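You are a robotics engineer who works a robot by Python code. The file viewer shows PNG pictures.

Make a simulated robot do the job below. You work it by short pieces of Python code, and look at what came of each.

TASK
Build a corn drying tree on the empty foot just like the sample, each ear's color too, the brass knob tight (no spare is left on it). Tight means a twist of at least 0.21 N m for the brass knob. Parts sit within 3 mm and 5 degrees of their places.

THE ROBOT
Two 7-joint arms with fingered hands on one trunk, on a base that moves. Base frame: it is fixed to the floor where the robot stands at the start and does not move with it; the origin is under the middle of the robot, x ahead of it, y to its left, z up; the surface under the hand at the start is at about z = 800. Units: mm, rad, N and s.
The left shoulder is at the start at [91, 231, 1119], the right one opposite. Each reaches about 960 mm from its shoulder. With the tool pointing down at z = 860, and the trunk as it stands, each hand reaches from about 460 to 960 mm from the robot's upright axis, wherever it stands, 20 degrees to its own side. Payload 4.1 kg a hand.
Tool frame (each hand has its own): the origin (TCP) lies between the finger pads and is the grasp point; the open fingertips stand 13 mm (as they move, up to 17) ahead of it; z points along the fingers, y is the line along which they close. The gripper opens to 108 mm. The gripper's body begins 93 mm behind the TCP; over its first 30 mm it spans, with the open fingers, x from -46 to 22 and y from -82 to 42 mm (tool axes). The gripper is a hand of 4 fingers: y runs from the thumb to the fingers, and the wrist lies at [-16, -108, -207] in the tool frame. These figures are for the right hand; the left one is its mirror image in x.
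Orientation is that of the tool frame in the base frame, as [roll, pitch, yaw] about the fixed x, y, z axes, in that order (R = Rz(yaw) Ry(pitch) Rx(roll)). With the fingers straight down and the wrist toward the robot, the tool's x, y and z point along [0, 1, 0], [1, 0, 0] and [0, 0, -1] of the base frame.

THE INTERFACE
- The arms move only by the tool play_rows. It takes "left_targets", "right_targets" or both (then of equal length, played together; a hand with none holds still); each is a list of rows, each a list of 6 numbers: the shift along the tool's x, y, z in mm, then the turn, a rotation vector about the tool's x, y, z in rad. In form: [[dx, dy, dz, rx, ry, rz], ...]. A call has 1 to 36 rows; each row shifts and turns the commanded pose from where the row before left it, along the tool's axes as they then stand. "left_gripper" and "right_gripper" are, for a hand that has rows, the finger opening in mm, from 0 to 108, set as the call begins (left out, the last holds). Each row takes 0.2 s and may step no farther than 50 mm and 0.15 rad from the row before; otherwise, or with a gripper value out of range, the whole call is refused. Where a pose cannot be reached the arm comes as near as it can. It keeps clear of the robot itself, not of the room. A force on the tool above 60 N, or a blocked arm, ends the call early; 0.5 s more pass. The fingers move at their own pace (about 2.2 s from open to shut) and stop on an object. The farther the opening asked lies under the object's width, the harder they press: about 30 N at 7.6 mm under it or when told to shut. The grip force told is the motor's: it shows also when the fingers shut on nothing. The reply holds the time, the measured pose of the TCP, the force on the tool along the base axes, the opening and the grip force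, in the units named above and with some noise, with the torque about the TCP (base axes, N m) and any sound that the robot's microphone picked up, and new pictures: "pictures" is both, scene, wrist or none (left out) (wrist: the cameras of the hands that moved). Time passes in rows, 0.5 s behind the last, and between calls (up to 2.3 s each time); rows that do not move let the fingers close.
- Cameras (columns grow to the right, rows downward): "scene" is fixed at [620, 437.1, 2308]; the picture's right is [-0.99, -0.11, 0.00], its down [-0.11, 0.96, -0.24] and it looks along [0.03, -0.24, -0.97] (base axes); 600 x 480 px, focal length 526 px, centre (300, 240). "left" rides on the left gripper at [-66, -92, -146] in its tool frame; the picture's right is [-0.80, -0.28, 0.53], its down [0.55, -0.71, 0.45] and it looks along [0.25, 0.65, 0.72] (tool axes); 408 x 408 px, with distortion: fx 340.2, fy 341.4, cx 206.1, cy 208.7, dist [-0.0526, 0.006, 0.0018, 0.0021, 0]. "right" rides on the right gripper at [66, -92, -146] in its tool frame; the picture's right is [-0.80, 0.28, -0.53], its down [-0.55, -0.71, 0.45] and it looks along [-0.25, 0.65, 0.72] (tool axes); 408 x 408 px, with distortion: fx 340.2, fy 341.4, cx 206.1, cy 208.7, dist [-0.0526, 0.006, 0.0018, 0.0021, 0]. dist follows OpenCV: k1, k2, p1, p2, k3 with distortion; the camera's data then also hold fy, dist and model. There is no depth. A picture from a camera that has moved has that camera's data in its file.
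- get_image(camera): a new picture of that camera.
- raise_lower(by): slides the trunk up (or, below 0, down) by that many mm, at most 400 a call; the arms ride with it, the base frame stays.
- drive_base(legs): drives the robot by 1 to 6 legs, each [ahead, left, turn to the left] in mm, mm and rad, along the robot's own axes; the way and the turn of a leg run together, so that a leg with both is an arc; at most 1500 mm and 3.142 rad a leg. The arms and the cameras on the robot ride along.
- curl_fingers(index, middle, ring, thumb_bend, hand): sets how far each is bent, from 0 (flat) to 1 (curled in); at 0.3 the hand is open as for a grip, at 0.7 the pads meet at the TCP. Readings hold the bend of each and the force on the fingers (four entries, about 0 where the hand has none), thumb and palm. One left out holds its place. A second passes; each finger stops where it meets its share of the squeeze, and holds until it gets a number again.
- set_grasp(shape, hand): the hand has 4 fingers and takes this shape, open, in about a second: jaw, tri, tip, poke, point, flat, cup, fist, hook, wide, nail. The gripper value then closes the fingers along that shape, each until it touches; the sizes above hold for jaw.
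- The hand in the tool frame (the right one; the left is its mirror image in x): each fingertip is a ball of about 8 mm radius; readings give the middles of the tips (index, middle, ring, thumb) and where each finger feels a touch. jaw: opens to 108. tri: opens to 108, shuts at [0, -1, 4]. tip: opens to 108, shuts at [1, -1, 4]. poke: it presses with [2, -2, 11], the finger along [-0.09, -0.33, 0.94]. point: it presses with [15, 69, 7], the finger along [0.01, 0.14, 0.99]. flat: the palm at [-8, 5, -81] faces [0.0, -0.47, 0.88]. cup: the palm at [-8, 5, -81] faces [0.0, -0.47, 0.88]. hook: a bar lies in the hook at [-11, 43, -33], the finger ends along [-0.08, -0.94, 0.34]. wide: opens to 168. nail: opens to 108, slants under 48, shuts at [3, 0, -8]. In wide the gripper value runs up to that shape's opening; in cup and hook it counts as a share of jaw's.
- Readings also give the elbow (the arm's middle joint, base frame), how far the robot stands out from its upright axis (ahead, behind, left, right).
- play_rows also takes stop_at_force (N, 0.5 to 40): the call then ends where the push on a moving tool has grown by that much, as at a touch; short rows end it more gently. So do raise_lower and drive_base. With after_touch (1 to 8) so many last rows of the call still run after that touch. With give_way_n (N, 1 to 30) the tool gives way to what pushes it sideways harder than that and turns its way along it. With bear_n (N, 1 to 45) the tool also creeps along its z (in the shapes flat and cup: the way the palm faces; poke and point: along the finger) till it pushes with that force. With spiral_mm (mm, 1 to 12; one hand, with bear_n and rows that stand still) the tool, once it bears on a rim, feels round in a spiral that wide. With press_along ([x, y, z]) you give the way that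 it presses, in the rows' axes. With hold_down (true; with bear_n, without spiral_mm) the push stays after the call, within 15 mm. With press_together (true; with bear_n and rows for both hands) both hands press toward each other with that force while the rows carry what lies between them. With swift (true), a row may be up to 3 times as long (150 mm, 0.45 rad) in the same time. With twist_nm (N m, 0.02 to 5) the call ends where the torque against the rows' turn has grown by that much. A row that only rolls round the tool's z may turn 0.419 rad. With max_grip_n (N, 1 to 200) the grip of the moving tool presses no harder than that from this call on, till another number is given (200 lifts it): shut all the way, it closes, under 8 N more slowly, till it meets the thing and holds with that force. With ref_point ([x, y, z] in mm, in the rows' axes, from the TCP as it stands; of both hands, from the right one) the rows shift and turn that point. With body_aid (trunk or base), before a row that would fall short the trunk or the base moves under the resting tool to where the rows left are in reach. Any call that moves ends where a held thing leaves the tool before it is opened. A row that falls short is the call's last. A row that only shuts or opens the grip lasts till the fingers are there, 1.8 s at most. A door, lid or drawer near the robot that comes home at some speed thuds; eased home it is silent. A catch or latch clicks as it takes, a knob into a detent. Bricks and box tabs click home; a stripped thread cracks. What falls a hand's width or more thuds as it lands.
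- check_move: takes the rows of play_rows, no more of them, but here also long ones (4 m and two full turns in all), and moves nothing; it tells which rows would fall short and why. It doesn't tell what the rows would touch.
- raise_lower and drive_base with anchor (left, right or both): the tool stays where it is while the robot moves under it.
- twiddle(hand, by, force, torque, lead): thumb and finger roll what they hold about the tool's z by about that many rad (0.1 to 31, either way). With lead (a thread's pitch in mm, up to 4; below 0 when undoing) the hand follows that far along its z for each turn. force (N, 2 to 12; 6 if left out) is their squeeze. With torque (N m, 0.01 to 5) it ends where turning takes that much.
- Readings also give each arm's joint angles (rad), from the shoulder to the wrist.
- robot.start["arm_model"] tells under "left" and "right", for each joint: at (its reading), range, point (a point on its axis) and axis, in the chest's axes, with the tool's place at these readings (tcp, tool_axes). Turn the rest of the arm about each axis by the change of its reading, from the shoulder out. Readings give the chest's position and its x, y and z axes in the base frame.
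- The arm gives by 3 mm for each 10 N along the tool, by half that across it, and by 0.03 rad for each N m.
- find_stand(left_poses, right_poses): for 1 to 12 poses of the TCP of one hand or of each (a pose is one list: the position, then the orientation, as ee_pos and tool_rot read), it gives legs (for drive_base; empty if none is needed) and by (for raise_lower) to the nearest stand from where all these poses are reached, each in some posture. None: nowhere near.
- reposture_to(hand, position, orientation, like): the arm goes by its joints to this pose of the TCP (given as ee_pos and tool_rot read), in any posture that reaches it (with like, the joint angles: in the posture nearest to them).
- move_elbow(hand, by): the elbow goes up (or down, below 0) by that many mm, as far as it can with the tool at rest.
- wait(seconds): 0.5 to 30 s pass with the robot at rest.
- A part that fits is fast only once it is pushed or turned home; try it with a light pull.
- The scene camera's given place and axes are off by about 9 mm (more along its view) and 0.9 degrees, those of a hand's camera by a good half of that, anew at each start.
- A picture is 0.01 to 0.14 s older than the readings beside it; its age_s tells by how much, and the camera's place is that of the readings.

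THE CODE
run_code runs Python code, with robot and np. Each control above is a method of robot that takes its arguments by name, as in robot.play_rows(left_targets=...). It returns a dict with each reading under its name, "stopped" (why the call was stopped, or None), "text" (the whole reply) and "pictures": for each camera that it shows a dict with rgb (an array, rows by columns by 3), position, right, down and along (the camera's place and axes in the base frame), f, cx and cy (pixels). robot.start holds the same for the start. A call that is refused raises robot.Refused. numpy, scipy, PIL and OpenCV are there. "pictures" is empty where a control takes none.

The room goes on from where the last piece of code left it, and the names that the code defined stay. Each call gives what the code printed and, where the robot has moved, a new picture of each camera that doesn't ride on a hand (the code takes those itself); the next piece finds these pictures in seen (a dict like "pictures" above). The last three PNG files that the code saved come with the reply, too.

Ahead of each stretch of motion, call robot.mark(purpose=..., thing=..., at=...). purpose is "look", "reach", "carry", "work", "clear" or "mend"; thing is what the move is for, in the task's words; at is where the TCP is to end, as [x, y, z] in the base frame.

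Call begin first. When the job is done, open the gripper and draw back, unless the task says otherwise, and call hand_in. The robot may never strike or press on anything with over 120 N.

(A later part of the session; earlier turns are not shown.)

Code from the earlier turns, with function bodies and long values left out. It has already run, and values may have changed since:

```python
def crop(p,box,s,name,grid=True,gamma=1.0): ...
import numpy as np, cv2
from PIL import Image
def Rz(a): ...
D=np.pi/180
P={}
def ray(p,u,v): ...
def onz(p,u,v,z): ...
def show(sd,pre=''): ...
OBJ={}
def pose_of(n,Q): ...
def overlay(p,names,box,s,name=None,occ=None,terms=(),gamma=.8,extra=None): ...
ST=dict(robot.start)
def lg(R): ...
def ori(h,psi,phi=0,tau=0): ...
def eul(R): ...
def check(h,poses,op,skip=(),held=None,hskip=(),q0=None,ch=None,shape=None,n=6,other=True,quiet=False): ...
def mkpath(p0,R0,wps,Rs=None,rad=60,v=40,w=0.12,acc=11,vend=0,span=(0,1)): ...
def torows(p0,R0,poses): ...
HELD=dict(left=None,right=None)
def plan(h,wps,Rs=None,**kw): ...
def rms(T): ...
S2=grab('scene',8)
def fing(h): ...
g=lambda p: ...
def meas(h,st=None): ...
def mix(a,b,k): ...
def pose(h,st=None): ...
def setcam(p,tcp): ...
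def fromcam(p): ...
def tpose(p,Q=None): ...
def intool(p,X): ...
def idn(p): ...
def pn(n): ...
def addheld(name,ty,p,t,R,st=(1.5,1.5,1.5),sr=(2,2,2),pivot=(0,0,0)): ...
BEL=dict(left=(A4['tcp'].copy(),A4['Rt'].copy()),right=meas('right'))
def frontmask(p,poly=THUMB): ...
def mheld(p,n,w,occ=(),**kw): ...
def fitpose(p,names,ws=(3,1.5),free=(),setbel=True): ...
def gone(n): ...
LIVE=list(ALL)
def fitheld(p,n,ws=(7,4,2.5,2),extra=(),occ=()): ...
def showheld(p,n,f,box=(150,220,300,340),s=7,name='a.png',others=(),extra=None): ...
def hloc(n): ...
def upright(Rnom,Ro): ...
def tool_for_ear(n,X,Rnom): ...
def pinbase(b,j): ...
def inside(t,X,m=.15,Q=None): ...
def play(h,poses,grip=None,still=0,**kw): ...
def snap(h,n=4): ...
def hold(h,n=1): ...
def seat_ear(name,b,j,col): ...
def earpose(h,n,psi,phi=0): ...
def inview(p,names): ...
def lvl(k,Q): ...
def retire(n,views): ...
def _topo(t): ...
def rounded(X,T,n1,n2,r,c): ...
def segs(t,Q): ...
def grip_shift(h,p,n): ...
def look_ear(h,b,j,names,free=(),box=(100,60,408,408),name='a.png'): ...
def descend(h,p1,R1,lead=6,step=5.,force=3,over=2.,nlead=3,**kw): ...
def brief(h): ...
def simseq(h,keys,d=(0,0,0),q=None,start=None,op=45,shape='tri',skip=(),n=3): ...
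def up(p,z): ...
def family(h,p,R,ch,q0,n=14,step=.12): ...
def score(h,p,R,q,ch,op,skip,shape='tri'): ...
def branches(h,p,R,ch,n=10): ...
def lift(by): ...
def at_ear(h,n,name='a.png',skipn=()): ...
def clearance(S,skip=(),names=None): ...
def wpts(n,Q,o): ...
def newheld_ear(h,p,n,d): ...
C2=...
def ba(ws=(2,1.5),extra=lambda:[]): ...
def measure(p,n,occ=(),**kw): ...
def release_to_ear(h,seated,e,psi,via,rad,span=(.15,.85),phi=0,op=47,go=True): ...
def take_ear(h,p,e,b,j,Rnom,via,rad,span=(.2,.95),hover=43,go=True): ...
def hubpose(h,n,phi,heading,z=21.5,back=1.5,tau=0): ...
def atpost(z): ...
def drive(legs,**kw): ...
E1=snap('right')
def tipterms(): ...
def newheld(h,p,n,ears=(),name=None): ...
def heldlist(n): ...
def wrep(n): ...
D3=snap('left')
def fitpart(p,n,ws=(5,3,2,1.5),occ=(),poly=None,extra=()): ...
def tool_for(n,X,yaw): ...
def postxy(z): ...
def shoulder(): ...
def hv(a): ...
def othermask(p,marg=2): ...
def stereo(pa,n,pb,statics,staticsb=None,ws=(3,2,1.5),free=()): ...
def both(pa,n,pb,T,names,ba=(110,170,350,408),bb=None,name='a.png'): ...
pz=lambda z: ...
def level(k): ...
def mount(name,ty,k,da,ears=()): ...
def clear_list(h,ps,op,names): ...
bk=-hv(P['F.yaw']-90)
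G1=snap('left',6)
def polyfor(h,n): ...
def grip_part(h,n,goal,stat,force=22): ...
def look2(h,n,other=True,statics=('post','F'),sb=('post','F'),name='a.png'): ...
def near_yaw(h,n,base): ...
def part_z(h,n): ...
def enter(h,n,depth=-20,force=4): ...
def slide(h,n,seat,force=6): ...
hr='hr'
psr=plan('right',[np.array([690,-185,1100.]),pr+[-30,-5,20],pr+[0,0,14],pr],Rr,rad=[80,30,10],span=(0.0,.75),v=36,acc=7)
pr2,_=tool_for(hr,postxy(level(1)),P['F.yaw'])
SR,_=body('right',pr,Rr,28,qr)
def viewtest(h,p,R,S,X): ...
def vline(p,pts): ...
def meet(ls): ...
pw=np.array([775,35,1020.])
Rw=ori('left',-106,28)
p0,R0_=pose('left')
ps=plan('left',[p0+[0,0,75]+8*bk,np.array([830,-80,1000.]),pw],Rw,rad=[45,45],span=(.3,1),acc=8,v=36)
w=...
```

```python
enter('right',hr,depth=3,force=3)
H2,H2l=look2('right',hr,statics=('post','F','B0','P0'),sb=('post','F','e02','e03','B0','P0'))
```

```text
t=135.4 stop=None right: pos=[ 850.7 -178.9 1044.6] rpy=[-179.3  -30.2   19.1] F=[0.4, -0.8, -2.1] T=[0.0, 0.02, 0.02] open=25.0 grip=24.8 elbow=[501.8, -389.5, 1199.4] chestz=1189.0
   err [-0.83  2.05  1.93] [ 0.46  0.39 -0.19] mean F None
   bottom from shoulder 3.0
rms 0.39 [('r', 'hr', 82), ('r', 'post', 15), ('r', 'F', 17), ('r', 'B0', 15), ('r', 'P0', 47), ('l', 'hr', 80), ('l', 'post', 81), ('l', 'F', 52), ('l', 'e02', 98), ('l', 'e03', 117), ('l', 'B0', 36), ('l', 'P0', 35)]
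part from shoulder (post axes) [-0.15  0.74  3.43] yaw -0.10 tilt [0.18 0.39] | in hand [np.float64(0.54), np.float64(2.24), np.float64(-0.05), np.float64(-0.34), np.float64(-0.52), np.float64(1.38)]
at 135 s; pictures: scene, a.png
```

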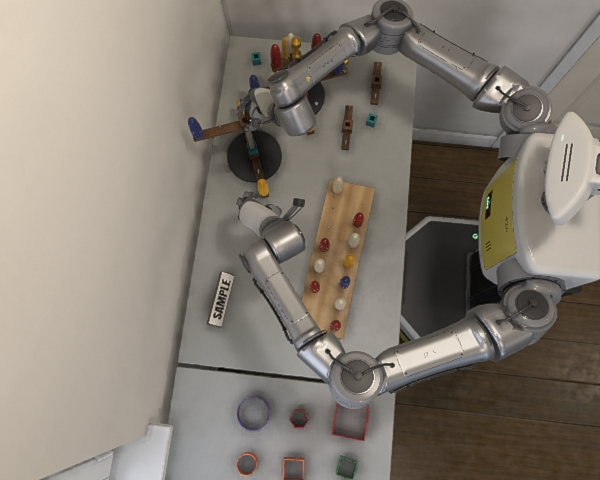

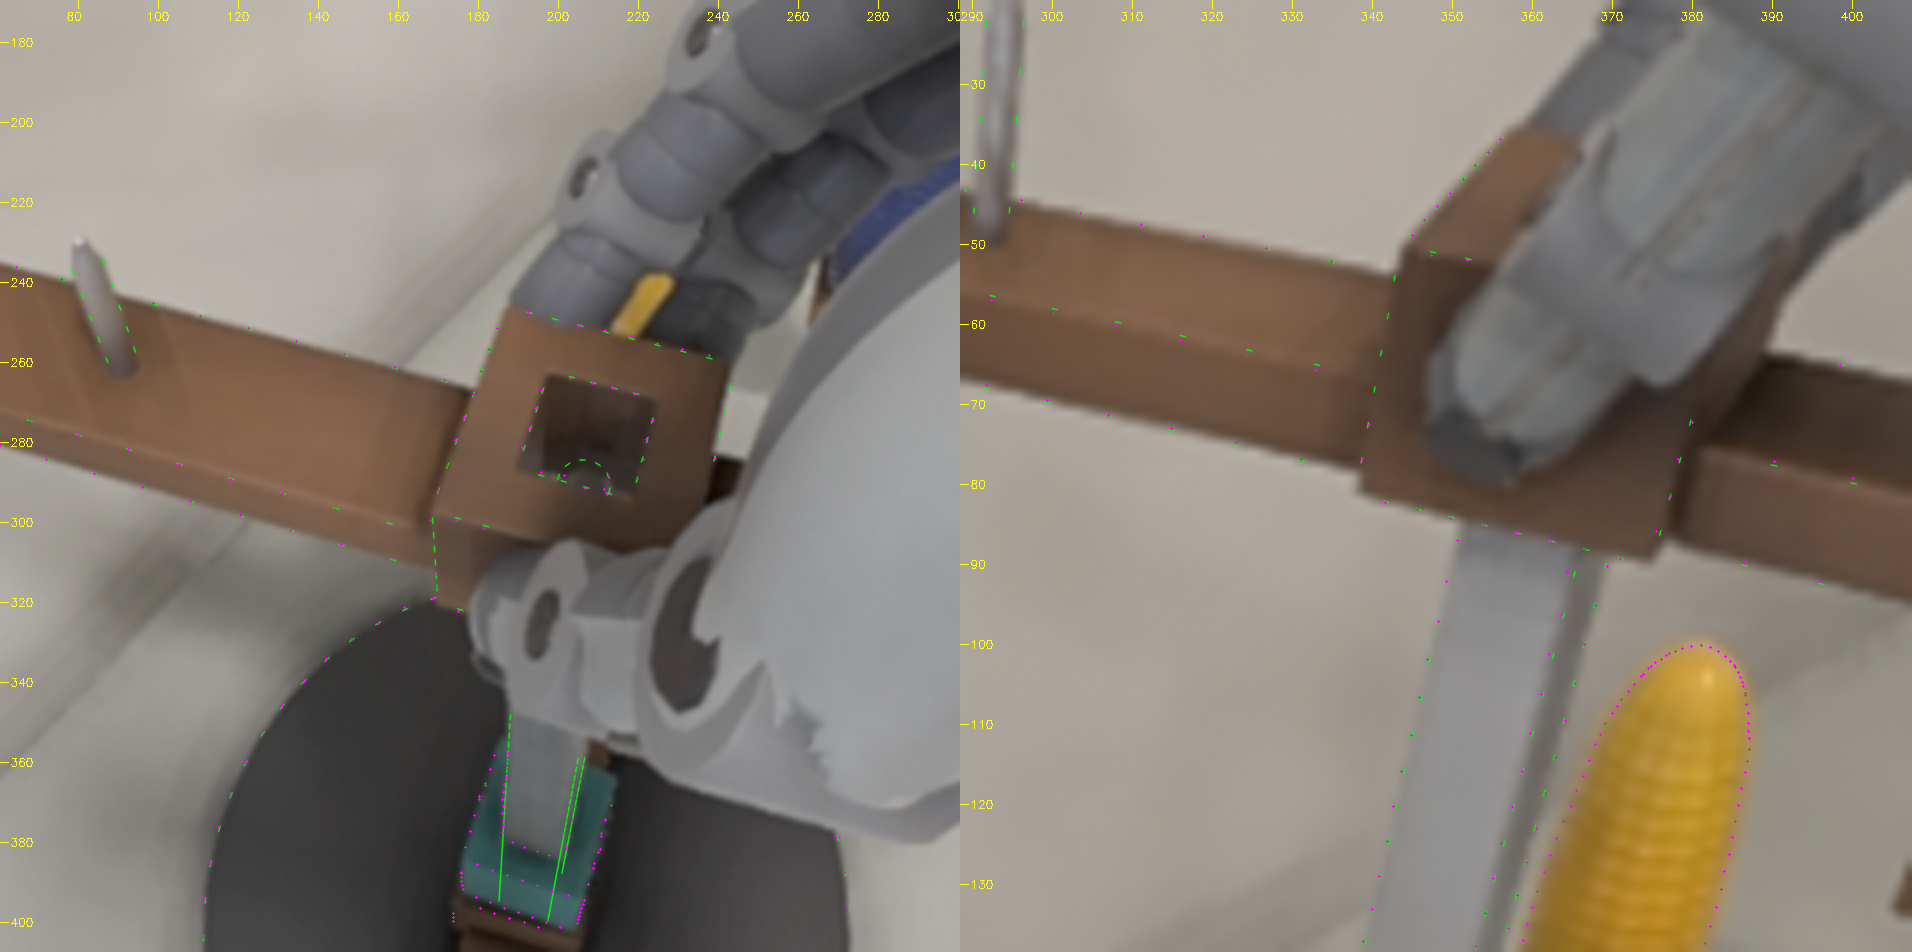

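```python
ok=enter('right',hr)
if ok: ok=slide('right',hr,level(1))
print(ok); fing('right')
H3=snap('right',4); H3['occ']=LIVE+[hr]; OBJ[hr]['p']=H3; H3l=snap('left',4)
Image.fromarray(np.hstack([overlay(H3,['post','F','B0','e03',hr],(0,0,408,408),2,None),overlay(H3l,['post','F','B0','P0',hr,'e12'],(0,0,408,408),2,None)])).save('a.png')
```

```text
t=137.3 stop=None right: pos=[ 852.8 -179.7 1021.2] rpy=[-179.4  -30.5   19.2] F=[0.0, 2.0, -1.5] T=[0.02, 0.02, -0.02] open=25.0 grip=24.7 elbow=[503.5, -387.7, 1187.7] chestz=1189.0
   err [1.17 1.43 1.69] [ 0.01 -0.   -0.3 ] mean F None
   bottom from shoulder -20.0
t=143.1 stop=None right: pos=[ 853.4 -180.1  897.4] rpy=[-179.4  -30.7   19.2] F=[-0.8, 2.0, 3.0] T=[0.05, -0.04, 0.0] open=25.0 grip=24.9 elbow=[497.8, -380.3, 1126.2] chestz=1190.2
   err [1.77 0.73 4.46] [ 0.05 -0.11 -0.3 ] mean F None
   above seat -3.7
True
   tips [[10.0, 19.5, 3.9], [-8.9, 20.3, 3.9], [-27.0, -4.7, -71.8], [-0.8, -22.0, 3.5]] ff [12.2, 10.6, 0.0, 0.0, 24.2, 0.0] {'right_touch': [[9.8, 15.4, 3.4], [-9.0, 15.2, 3.7], None, [-0.6, -16.8, 3.0]]}
at 143 s; pictures: scene, a.png
```

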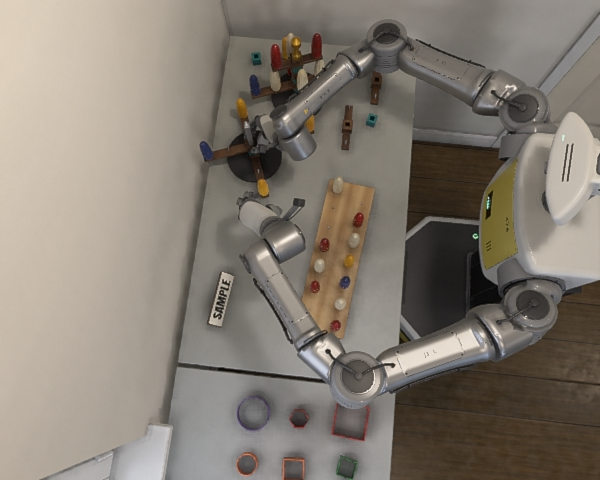

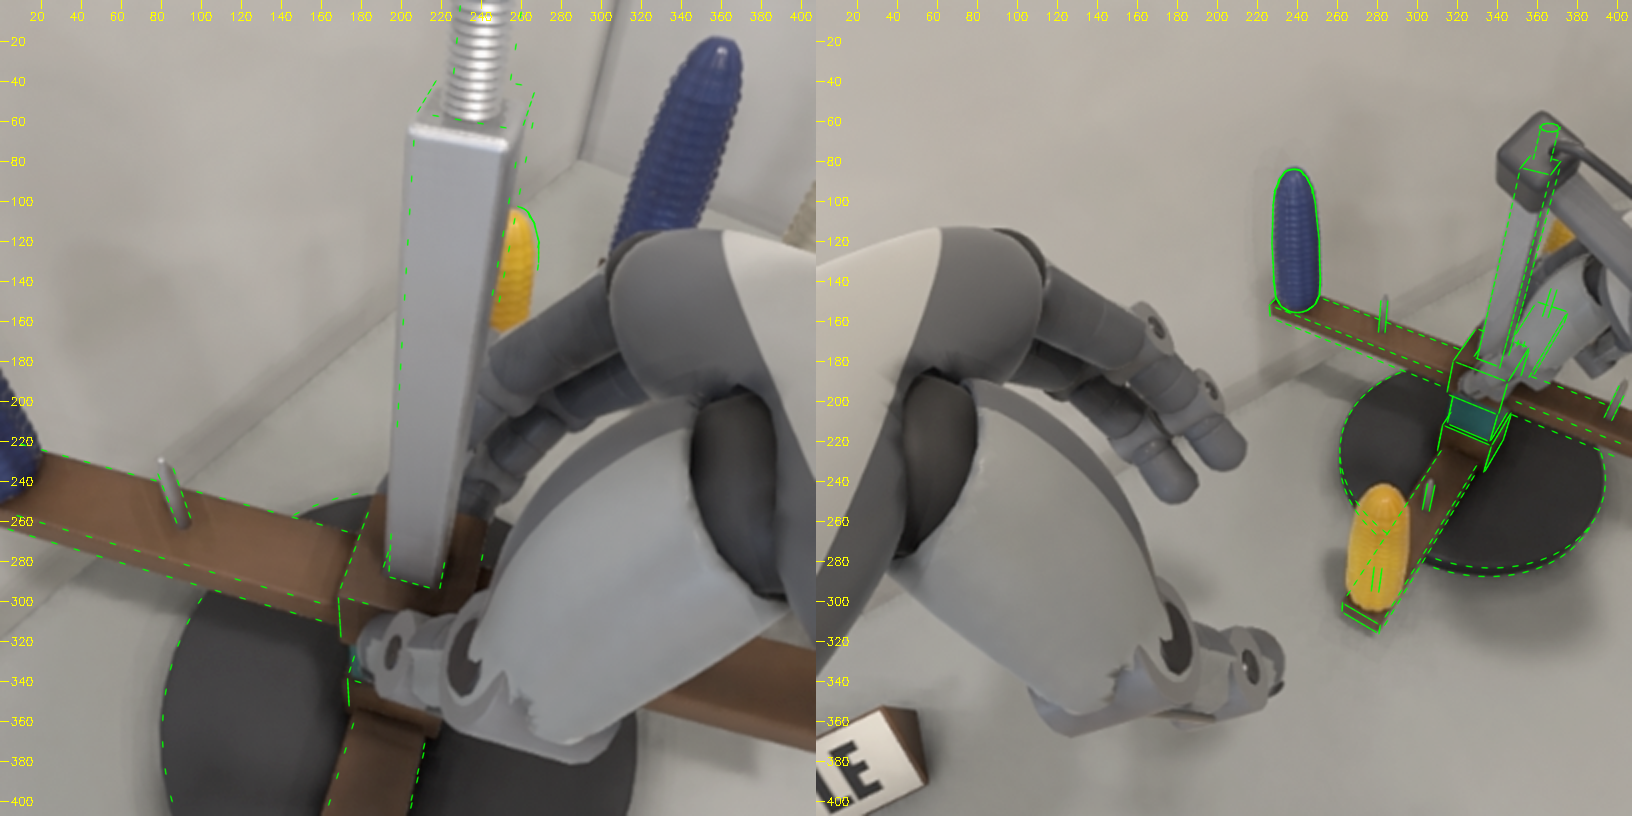

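```python
BEL['right']=(pose('right')[0]+[0,0,1.5],pose('right')[1])
mount('B1','long',1,0,[('e12',2),('e13',3)]); HELD['right']=None
p0,R0_=pose('right'); bk2=-hv(P['F.yaw']); Rp=ori('right',P['F.yaw'],31)
for hd in(P['spB.yaw']+90,P['spB.yaw']):
    g_,Rg_=hubpose('right','spB',31,hd,z=22.5); print(hd)
    simseq('right',[('spB',[p0+[0,0,110]+8*bk2,np.array([700,-190,1050.]),up(g_,940),g_],Rg_),('post',[up(g_,980),np.array([690,-190,1100.]),atpost(1085),atpost(1066)],Rp),('down',[atpost(927)],Rp)],skip=['spB'],op=48,n=5)
g_,Rg_=hubpose('left','spB',31,P['spB.yaw']-90,z=22.5); Rpl=ori('left',P['F.yaw']-90,31)
simseq('left',[('spB',[np.array([600,-100,1020.]),up(g_,940),g_],Rg_),('post',[up(g_,980),np.array([690,-140,1100.]),atpost(1085),atpost(1066)],Rpl),('down',[atpost(927)],Rpl)],skip=['spB'],op=48,n=5);
```

```text
74.2669327051318
  spB       err  0.1 margin 0.03 q [-0.   1.7 -0.6  2.2 -2.8  0.3 -1.2] elbow [ 180. -569. 1235.] ymin -569 | table:6fing, B1:6fing, post:14hand, sh2:16fing, sh1:16hand
  post      err 99.7 margin 0.03 q [-1.1  2.5  1.2  1.7 -1.9  1.  -0.8] elbow [ 376. -425. 1383.] ymin -568 | table:12fing, sh2:17fing, sh1:21fing, wally:25arm, post:28fing
  down      err 157.2 margin 0.03 q [-1.1  2.5  0.9  1.8 -2.   0.8 -0.6] elbow [ 376. -429. 1377.] ymin -429 | post:12hand, B1:13fing, e13:30hand, P0:38fing, B0:60fing
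-15.733067294868201
  spB       err  0.1 margin 0.03 q [ 1.1  1.1 -1.6  2.3 -2.4  1.9  0.4] elbow [ 420. -477. 1157.] ymin -492 | table:6fing, B1:6fing, post:14hand, sh1:17fing, P0:18fing
  post      err  0.1 margin 0.03 q [ 1.9  0.9 -1.9  1.5 -2.   1.2 -0.7] elbow [ 491. -343. 1368.] ymin -495 | table:12fing, sh1:20fing, post:28fing, sh2:43fing, Se20:92fing
  down      err  0.0 margin 0.64 q [ 1.7  0.8 -1.9  1.5 -2.1  1.1 -0.5] elbow [ 525. -324. 1295.] ymin -342 | post:12hand, B1:13fing, e13:30hand, P0:38fing, B0:60fing
  spB       err  0.1 margin 0.28 q [ 1.5 -0.1 -1.6  1.4 -2.5  0.9 -1. ] elbow [ 513.  115. 1133.] ymin 115 | sh2:0fing, table:6fing, sh1:43fing, Sb1:101fing, Se13:101fing
  post      err  0.0 margin 0.29 q [ 1.7  0.2 -1.3  0.9 -2.1  1.1 -1.4] elbow [ 548.  189. 1253.] ymin 115 | sh2:4fing, table:12fing, post:29fing, sh1:45fing, wallx:92fing
  down      err  0.0 margin 0.49 q [ 1.6  0.1 -1.4  0.8 -2.3  0.9 -1.3] elbow [ 545.  178. 1177.] ymin 178 | post:14hand, B1:14fing, P0:38fing, e12:54fing, e02:65hand
at 143 s; pictures: none, as the robot has not moved
```

```python
g_,Rg_=hubpose('right','spB',31,P['spB.yaw'],z=22.5)
ps=plan('right',[p0+[0,0,115]+8*bk2,np.array([700,-200,1050.]),up(g_,945),g_],Rg_,rad=[50,80,55],span=(.25,.85),acc=8,v=38)
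q,w,me=check('right',ps,48,n=8); clear_list('right',ps,48,['post','e13'])
psb=mkpath(g_,Rg_,[up(g_,980),np.array([690,-195,1100.]),atpost(1085),atpost(1066)],Rp,rad=[70,70,10],span=(.15,.85))
print(robot.check_move(right_targets=torows(p0,R0_,ps[1::2]+[ps[-1]]+psb[1::2]+[psb[-1],(atpost(927),Rp)]))['text'])
```

```text
21 rows, ikerr 0.1, q_end [ 1.1  1.1 -1.7  2.3 -2.4  1.9  0.4], elbow [ 427. -473. 1164.] | table:6@20fing, B1:6@0fing, spB:10@19fing, post:14@0hand, P0:17@0fing, sh1:17@20fing, e13:22@0hand, B0:38@0fing
    post [14, 15, 15, 15, 16, 23, 55, 93, 132, 170, 202, 231, 262, 292, 315, 322, 321, 319, 319, 319, 319]
    e13 [22, 23, 30, 44, 64, 56, 49, 37, 46, 62, 86, 107, 131, 159, 186, 205, 210, 201, 196, 194, 193]
every row is in reach
right fingertips at the last pose, as now bent (base frame): [[871.0, -191.0, 927.0], [856.0, -198.0, 918.0], [796.0, -195.0, 973.0], [846.0, -157.0, 923.0]]
at 143 s; pictures: scene
```

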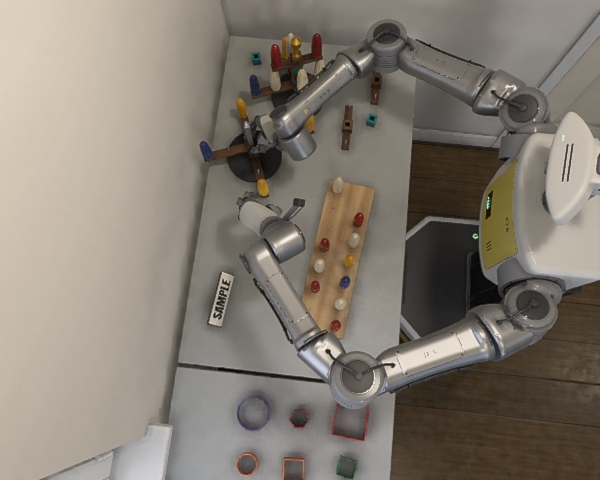

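```python
robot.mark(purpose="clear",thing="long bar with the blue ears",at=(p0+[0,0,110]).round().tolist())
play('right',[],grip=50,still=1)
robot.mark(purpose="reach",thing="spacer",at=g_.round().tolist())
play('right',ps); print(ST['right_joint angles'])
I1=snap('right',6); names=inview(I1,LIVE); print(names)
T,sd=fitpose(I1,[n for n in names if n in('spB','sh1','sh2','knob','SF','Sb1')],ws=(4,2,1.5)); show(sd)
print('world err',tpose(I1)[0]-g_,lg(tpose(I1)[1]@Rg_.T)/D)
I1l=snap('left',6); othermask(I1l); T2,sd=fitpose(I1l,['F','post','B0','P0','B1','e02','e03','e12'],free=pn('B1')+pn('B0')+pn('P0')); show(sd)
Image.fromarray(np.hstack([overlay(I1,LIVE,(0,0,408,408),2,None,terms=T),overlay(I1l,LIVE,(204,50,408,322),3,None,terms=T2)])).save('a.png')
```

```text
t=145.7 stop=None right: pos=[ 853.5 -180.6  897.6] rpy=[-179.4  -30.5   19.2] F=[0.0, 0.0, -0.6] T=[-0.03, 0.03, 0.01] open=51.3 grip=0.1 elbow=[497.9, -381.3, 1128.9] chestz=1190.9
   err [1.34 0.01 1.82] [-0.    0.03 -0.21] mean F [-0.13, 0.45, -0.2]
t=150.2 stop=None right: pos=[ 502.1 -325.6  821.4] rpy=[-179.7  -30.6  -15.6] F=[-0.1, 0.7, 0.8] T=[0.01, 0.01, -0.01] open=51.3 grip=0.1 elbow=[457.5, -444.9, 1202.9] chestz=1190.3
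   err [ 1.93  1.71 -1.64] [0.37 0.31 0.26] mean F None
[1.335, 1.082, -1.967, 2.279, -2.306, 1.759, 0.548]
['sh1', 'sh2', 'spB', 'Se13', 'knob']
i50: tx=-0.78(0.04) ty=-0.21(0.06) tz=-0.92(0.12) rx=0.18(0.04) ry=0.32(0.05) rz=0.15(0.02)
world err [-0.04  0.51 -2.02] [0.37 0.46 0.26]
i51: tx=-0.36(0.53) ty=-0.34(0.25) tz=0.86(0.25) rx=0.12(0.04) ry=-0.02(0.04) rz=-0.01(0.14)
B1: x=-0.45(0.15) y=0.08(0.15) yaw=-0.06(0.16)
B0: x=0.37(0.10) y=-0.08(0.13) yaw=-0.13(0.14)
P0: x=0.08(0.20) y=0.04(0.19) yaw=-1.16(0.88)
at 150 s; pictures: scene, a.png
```

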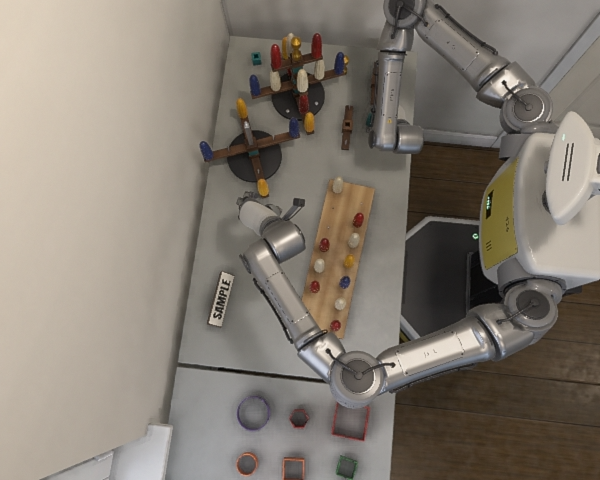

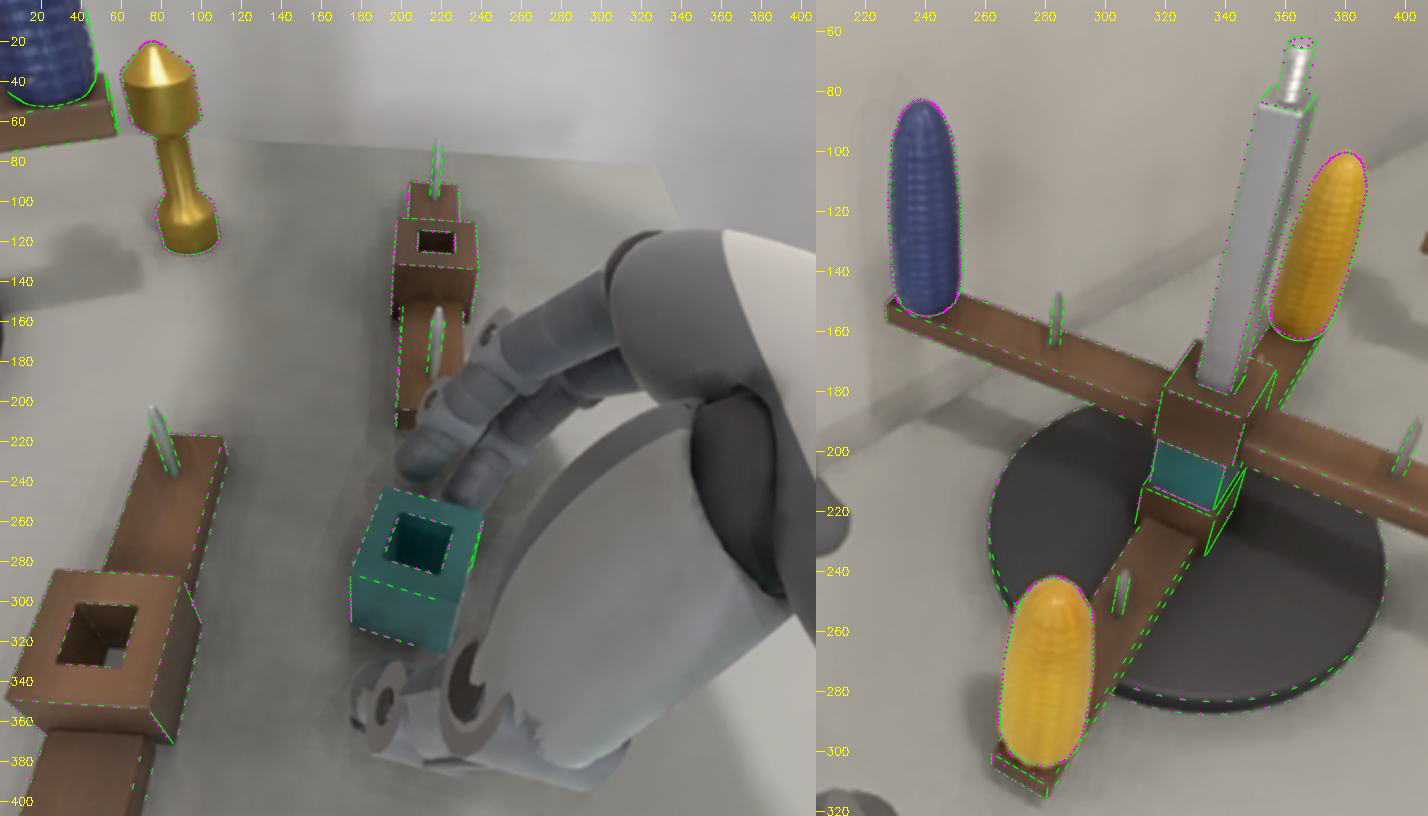

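```python
I2,hr,f=grip_part('right','spB',g_,['sh1','sh2','knob'])
showheld(I2,hr,f,(130,200,280,350),5,'b.png')
t_,Ro=hloc(hr); y0=np.arctan2((pose('right')[1]@Ro)[1,0],(pose('right')[1]@Ro)[0,0])/D; print(y0)
p1,R1_=tool_for(hr,postxy(shoulder()+26),P['F.yaw']); p0,_=pose('right'); print(np.array(eul(R1_))/D)
ps=plan('right',[up(p0,985),np.array([690,-195,1100.]),p1+[-25,-5,20],p1+[0,0,14],p1],R1_,rad=[70,80,25,10],span=(.15,.8),v=38,acc=8)
q,w,me=check('right',ps[1:],24,held=heldlist(hr),hskip=['table'],n=6)
if w[0][1][0]>4 and rms([f])<.6 and me<1:
    robot.mark(purpose="carry",thing="spacer",at=(p1-[0,0,shoulder()+26-level(1)-28]).round().tolist())
    play('right',ps); I3,I3l=look2('right',hr,statics=('post','F','B1'),sb=('post','F','e02','e12','B0','B1','P0'))
```

```text
t=152.3 stop=None right: pos=[ 501.2 -326.9  824. ] rpy=[-179.6  -30.6  -15.8] F=[0.8, -0.5, -0.5] T=[0.0, -0.04, 0.0] open=23.2 grip=21.9 elbow=[456.6, -444.8, 1210.3] chestz=1189.2
   err [1.03 0.41 0.96] [ 0.1  -0.17 -0.06] mean F [0.08, -0.25, -0.2]
   tips [[8.9, 16.9, 4.6], [-9.3, 18.8, 3.3], [-27.2, -7.3, -64.9], [-1.0, -20.8, 2.3]] ff [9.8, 9.0, 0.0, 0.0, 18.8, 0.1] {'right_touch': [[8.3, 11.6, 4.2], [-10.1, 13.3, 3.0], None, [-0.9, -15.3, 2.8]]}
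was [ 501.61 -327.72  800.54] yaw -15.73 tilt [0. 0.] 
now [ 502.6  -324.98  800.64] yaw -13.73 tilt [ 0.11 -0.19] rms 0.32 50
-13.733093348569511
[-179.99  -30.59   19.61]
19 rows, ikerr 0.0, q_end [ 1.8  1.  -1.7  1.5 -2.   1.3 -0.7], elbow [ 495. -356. 1346.] | held/post:11@18, post:23@18fing, table:24@0fing, sh1:31@0fing, held/sh2:39@0, sh2:45@0fing
t=156.8 stop=None right: pos=[ 849.4 -180.9 1070.7] rpy=[179.6 -30.9  19.8] F=[-0.5, 0.1, -0.8] T=[0.07, 0.02, 0.02] open=21.7 grip=22.2 elbow=[490.2, -358.3, 1348.7] chestz=1190.4
   err [-2.33  0.86  3.62] [-0.21 -0.39  0.01] mean F None
rms 0.38 [('r', 'hr', 43), ('r', 'post', 19), ('r', 'F', 13), ('r', 'B1', 95), ('l', 'hr', 26), ('l', 'post', 82), ('l', 'F', 39), ('l', 'e02', 98), ('l', 'e12', 119), ('l', 'B0', 38), ('l', 'B1', 97), ('l', 'P0', 17)]
part from shoulder (post axes) [-2.2  -0.4  27.67] yaw 1.34 tilt [-1.05  0.53] | in hand [np.float64(0.86), np.float64(2.69), np.float64(-0.09), np.float64(-0.32), np.float64(-0.47), np.float64(3.14)]
at 157 s; pictures: scene, b.png, a.png
```

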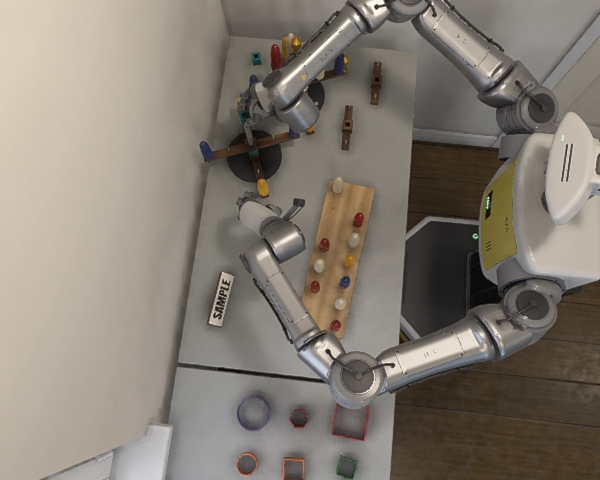

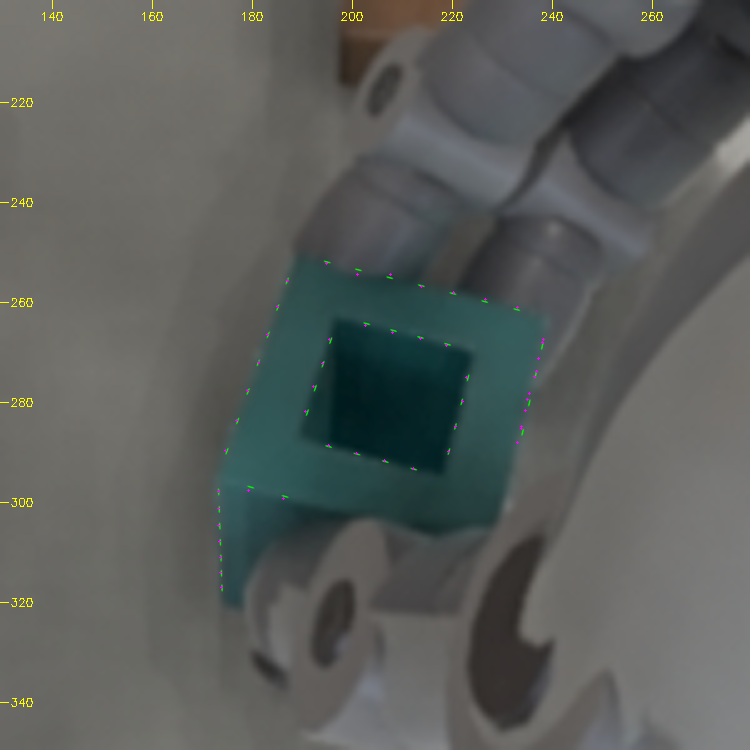

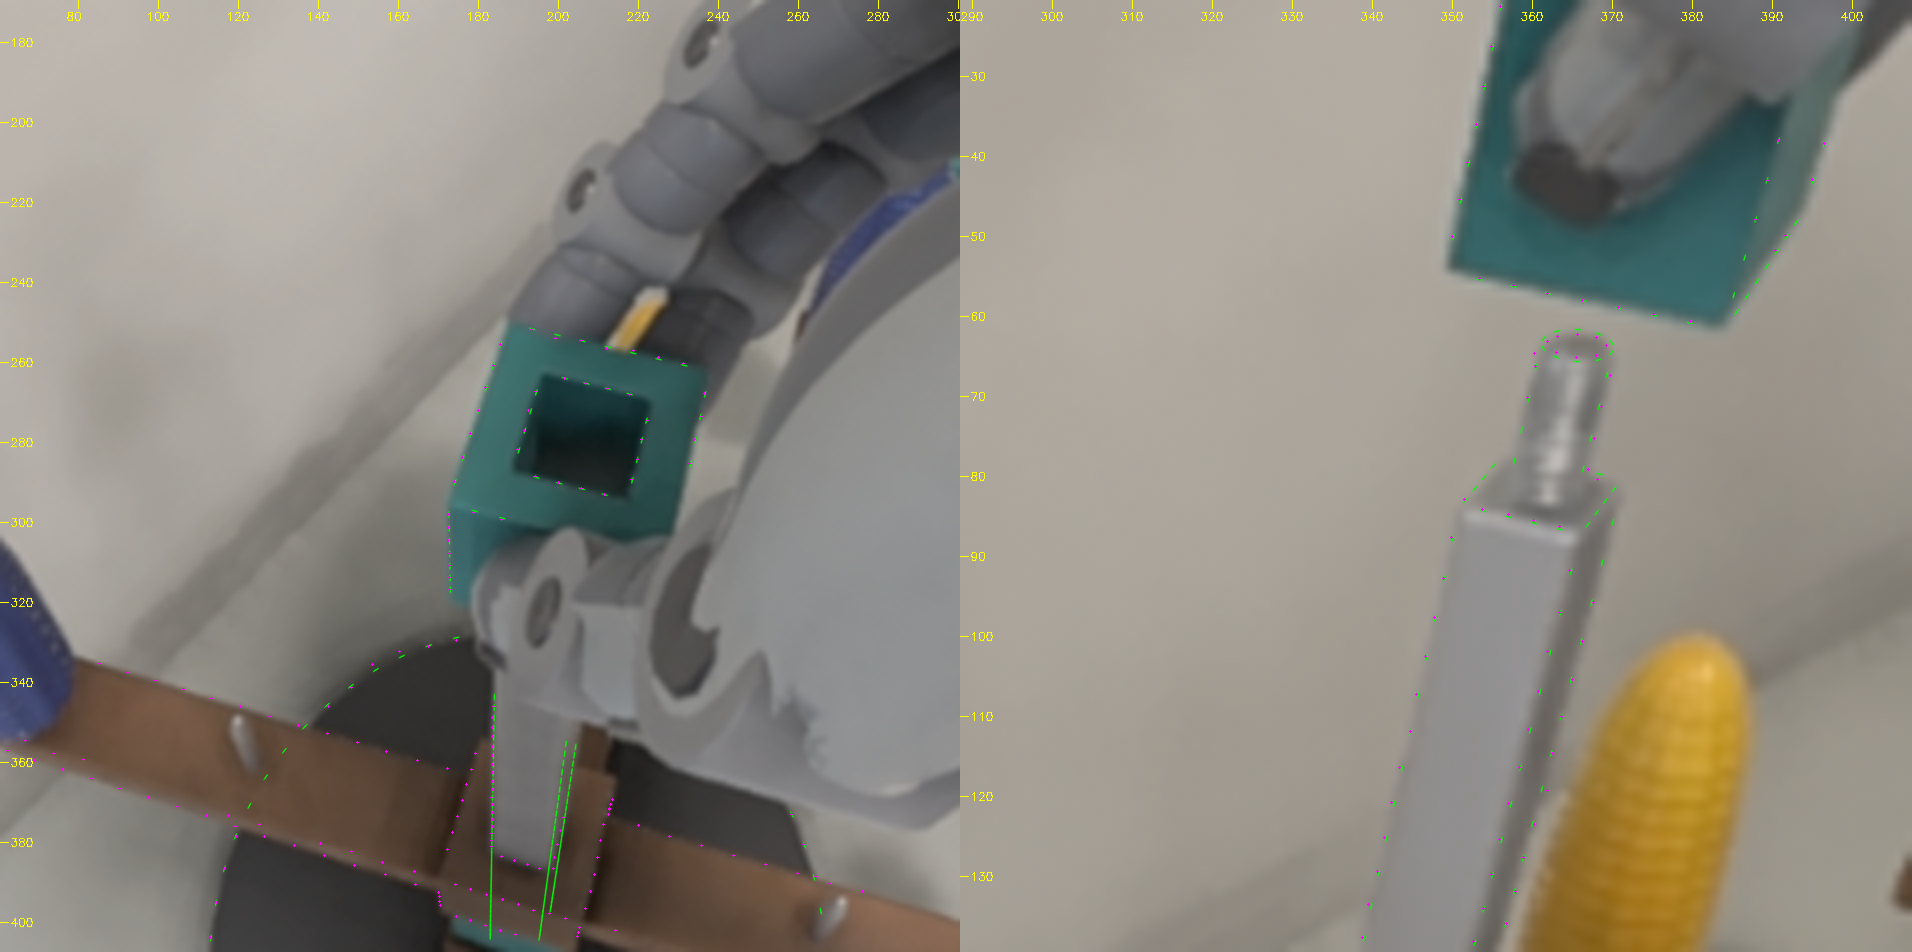

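```python
def offaxis(n):
    t,R=pose_of(n,P); return np.hypot(*(t-postxy(0))[:2])
enter('right',hr,depth=3,force=3)
I4,I4l=look2('right',hr,statics=('post','F','B1'),sb=('post','F','e02','e12','B0','B1','P0'))
if offaxis(hr)<1.5:
    ok=enter('right',hr)
    if ok: ok=slide('right',hr,level(1)+28)
    print(ok)
    I5l=snap('left',4); OBJ['tmp']=dict(t='sp',fn=lambda Q:(postxy(level(1)+28),Rz(Q['F.yaw']*D))); overlay(I5l,['post','F','B0','P0','B1','tmp'],(204,50,408,322),4,'b.png')
```

```text
t=158.5 stop=None right: pos=[ 852.9 -178.8 1044.3] rpy=[-179.1  -30.4   17.7] F=[0.6, -0.7, -0.7] T=[0.01, 0.03, -0.01] open=22.1 grip=22.5 elbow=[501.3, -353.8, 1334.5] chestz=1190.4
   err [1.78 3.01 0.03] [ 0.44 -0.36 -0.33] mean F None
   bottom from shoulder 3.0
rms 0.39 [('r', 'hr', 42), ('r', 'post', 12), ('r', 'F', 9), ('r', 'B1', 97), ('l', 'hr', 30), ('l', 'post', 61), ('l', 'F', 39), ('l', 'e02', 98), ('l', 'e12', 119), ('l', 'B0', 36), ('l', 'B1', 106), ('l', 'P0', 17)]
part from shoulder (post axes) [1.34 0.3  1.44] yaw -0.14 tilt [-0.81 -0.32] | in hand [np.float64(0.94), np.float64(2.43), np.float64(-0.31), np.float64(-0.29), np.float64(-0.82), np.float64(3.13)]
t=159.9 stop=stopped in row 5 (right hand): the force on the tool changed right: pos=[ 852.8 -181.1 1038.8] rpy=[-179.2  -29.4   17.6] F=[0.0, 1.5, -0.5] T=[0.01, -0.02, -0.02] open=21.6 grip=21.9 elbow=[501.1, -350.2, 1334.1] chestz=1190.4
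   err [ 1.81  0.47 17.29] [ 0.17  0.27 -0.45] mean F None
   bottom from shoulder -4.1
False
at 160 s; pictures: scene, a.png, b.png
```

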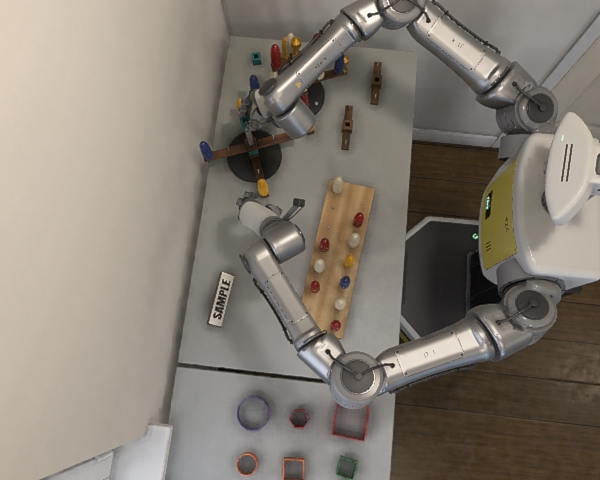

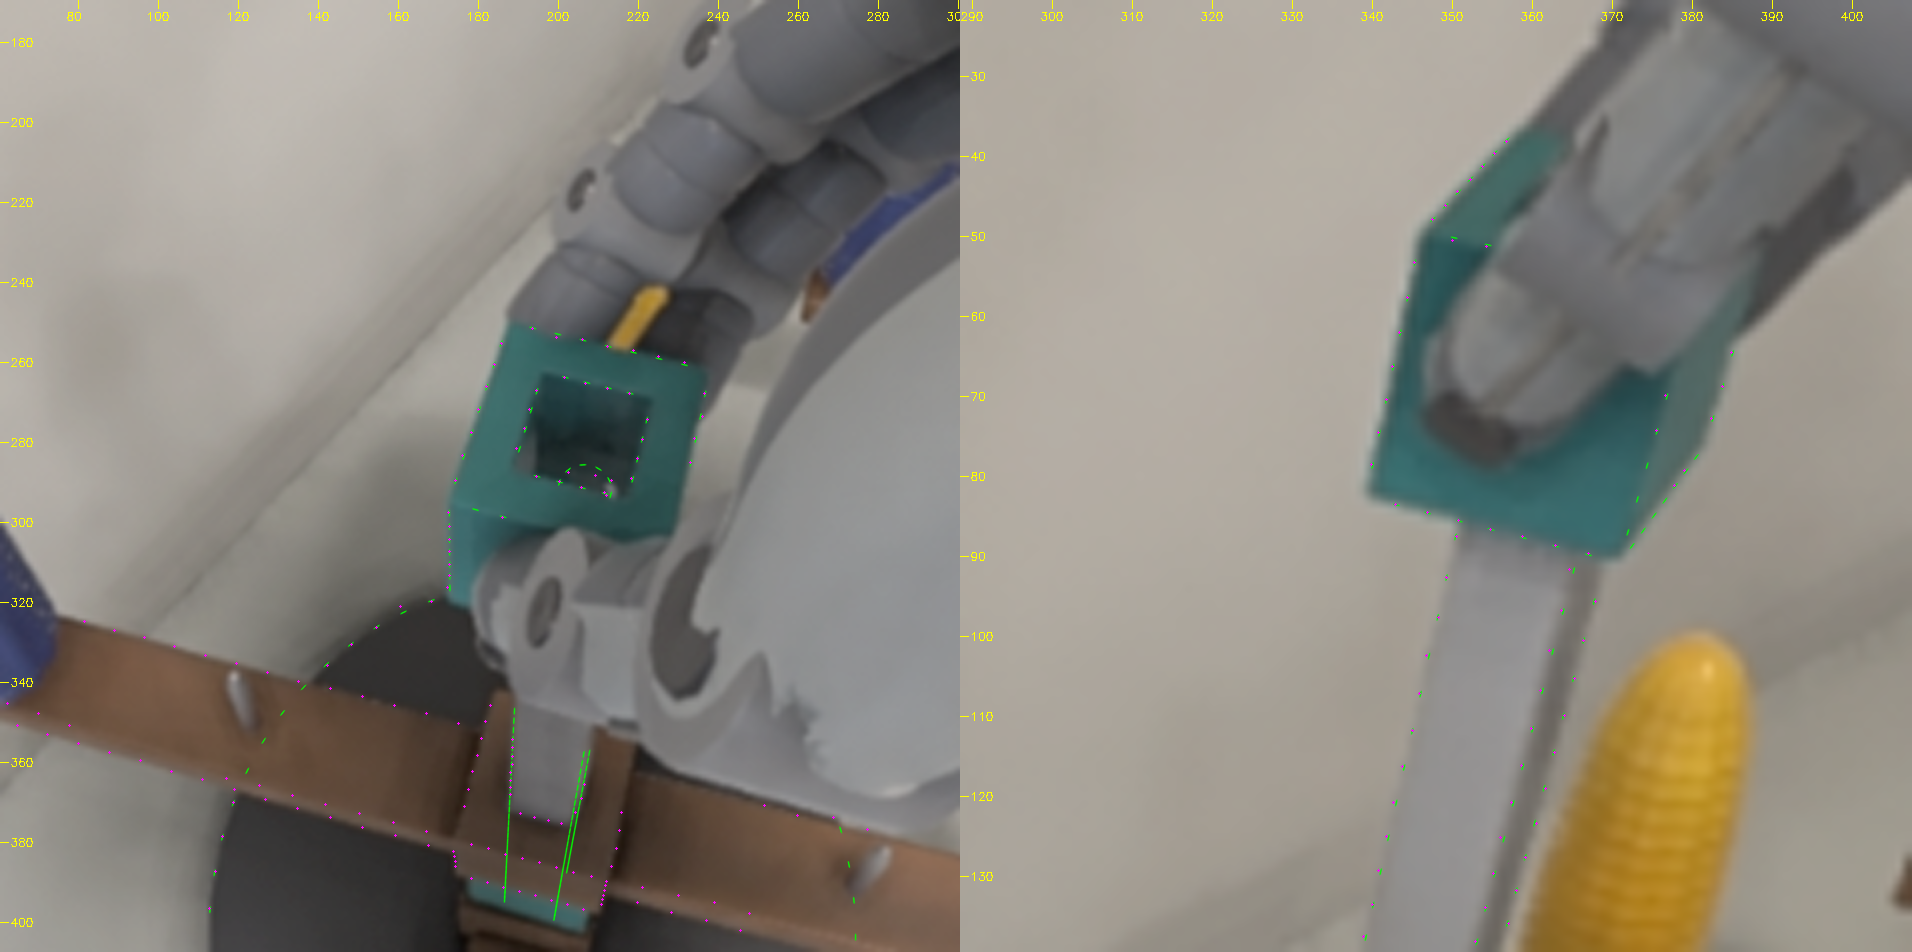

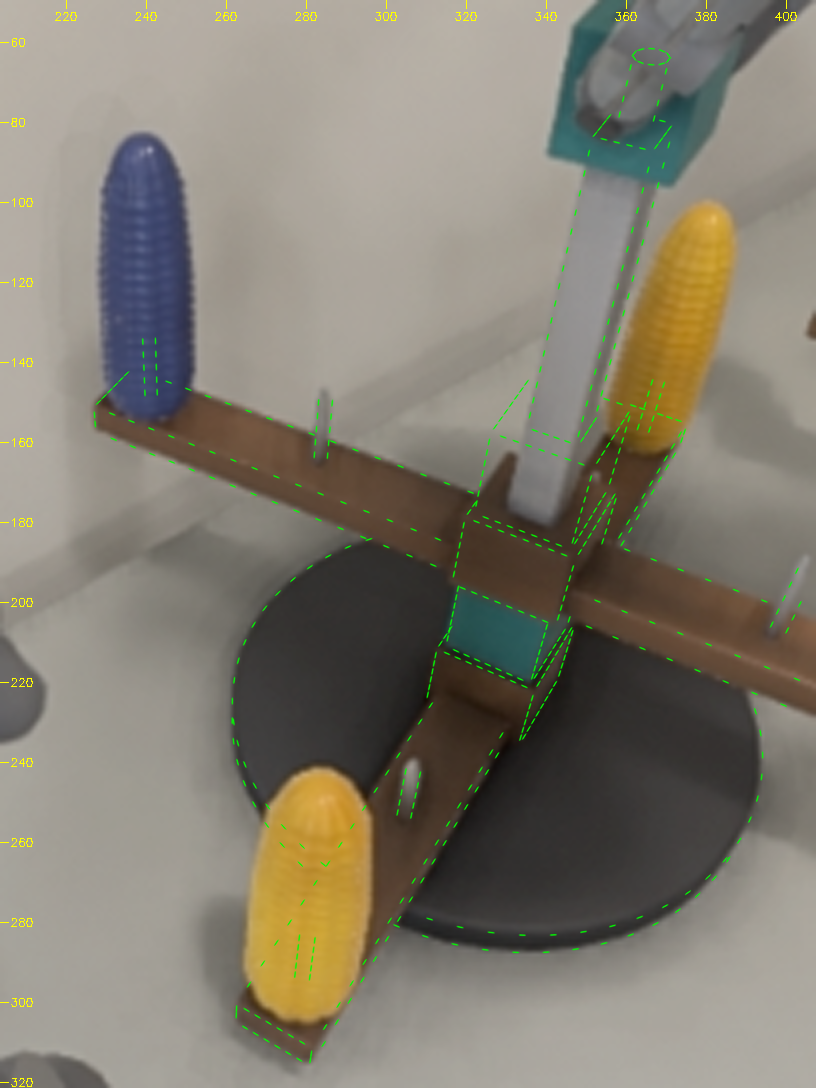

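```python
I6,I6l=look2('right',hr,statics=('post','F','B1'),sb=('post','F','e02','e12','B0','B1','P0'))
```

```text
rms 0.41 [('r', 'hr', 43), ('r', 'post', 20), ('r', 'F', 11), ('r', 'B1', 100), ('l', 'hr', 29), ('l', 'post', 58), ('l', 'F', 39), ('l', 'e02', 98), ('l', 'e12', 119), ('l', 'B0', 36), ('l', 'B1', 103), ('l', 'P0', 17)]
part from shoulder (post axes) [-0.46 -0.23 -4.15] yaw -0.56 tilt [ 0.09 -0.93] | in hand [np.float64(0.94), np.float64(2.54), np.float64(-0.45), np.float64(0.55), np.float64(-1.35), np.float64(2.76)]
at 160 s; pictures: a.png
```

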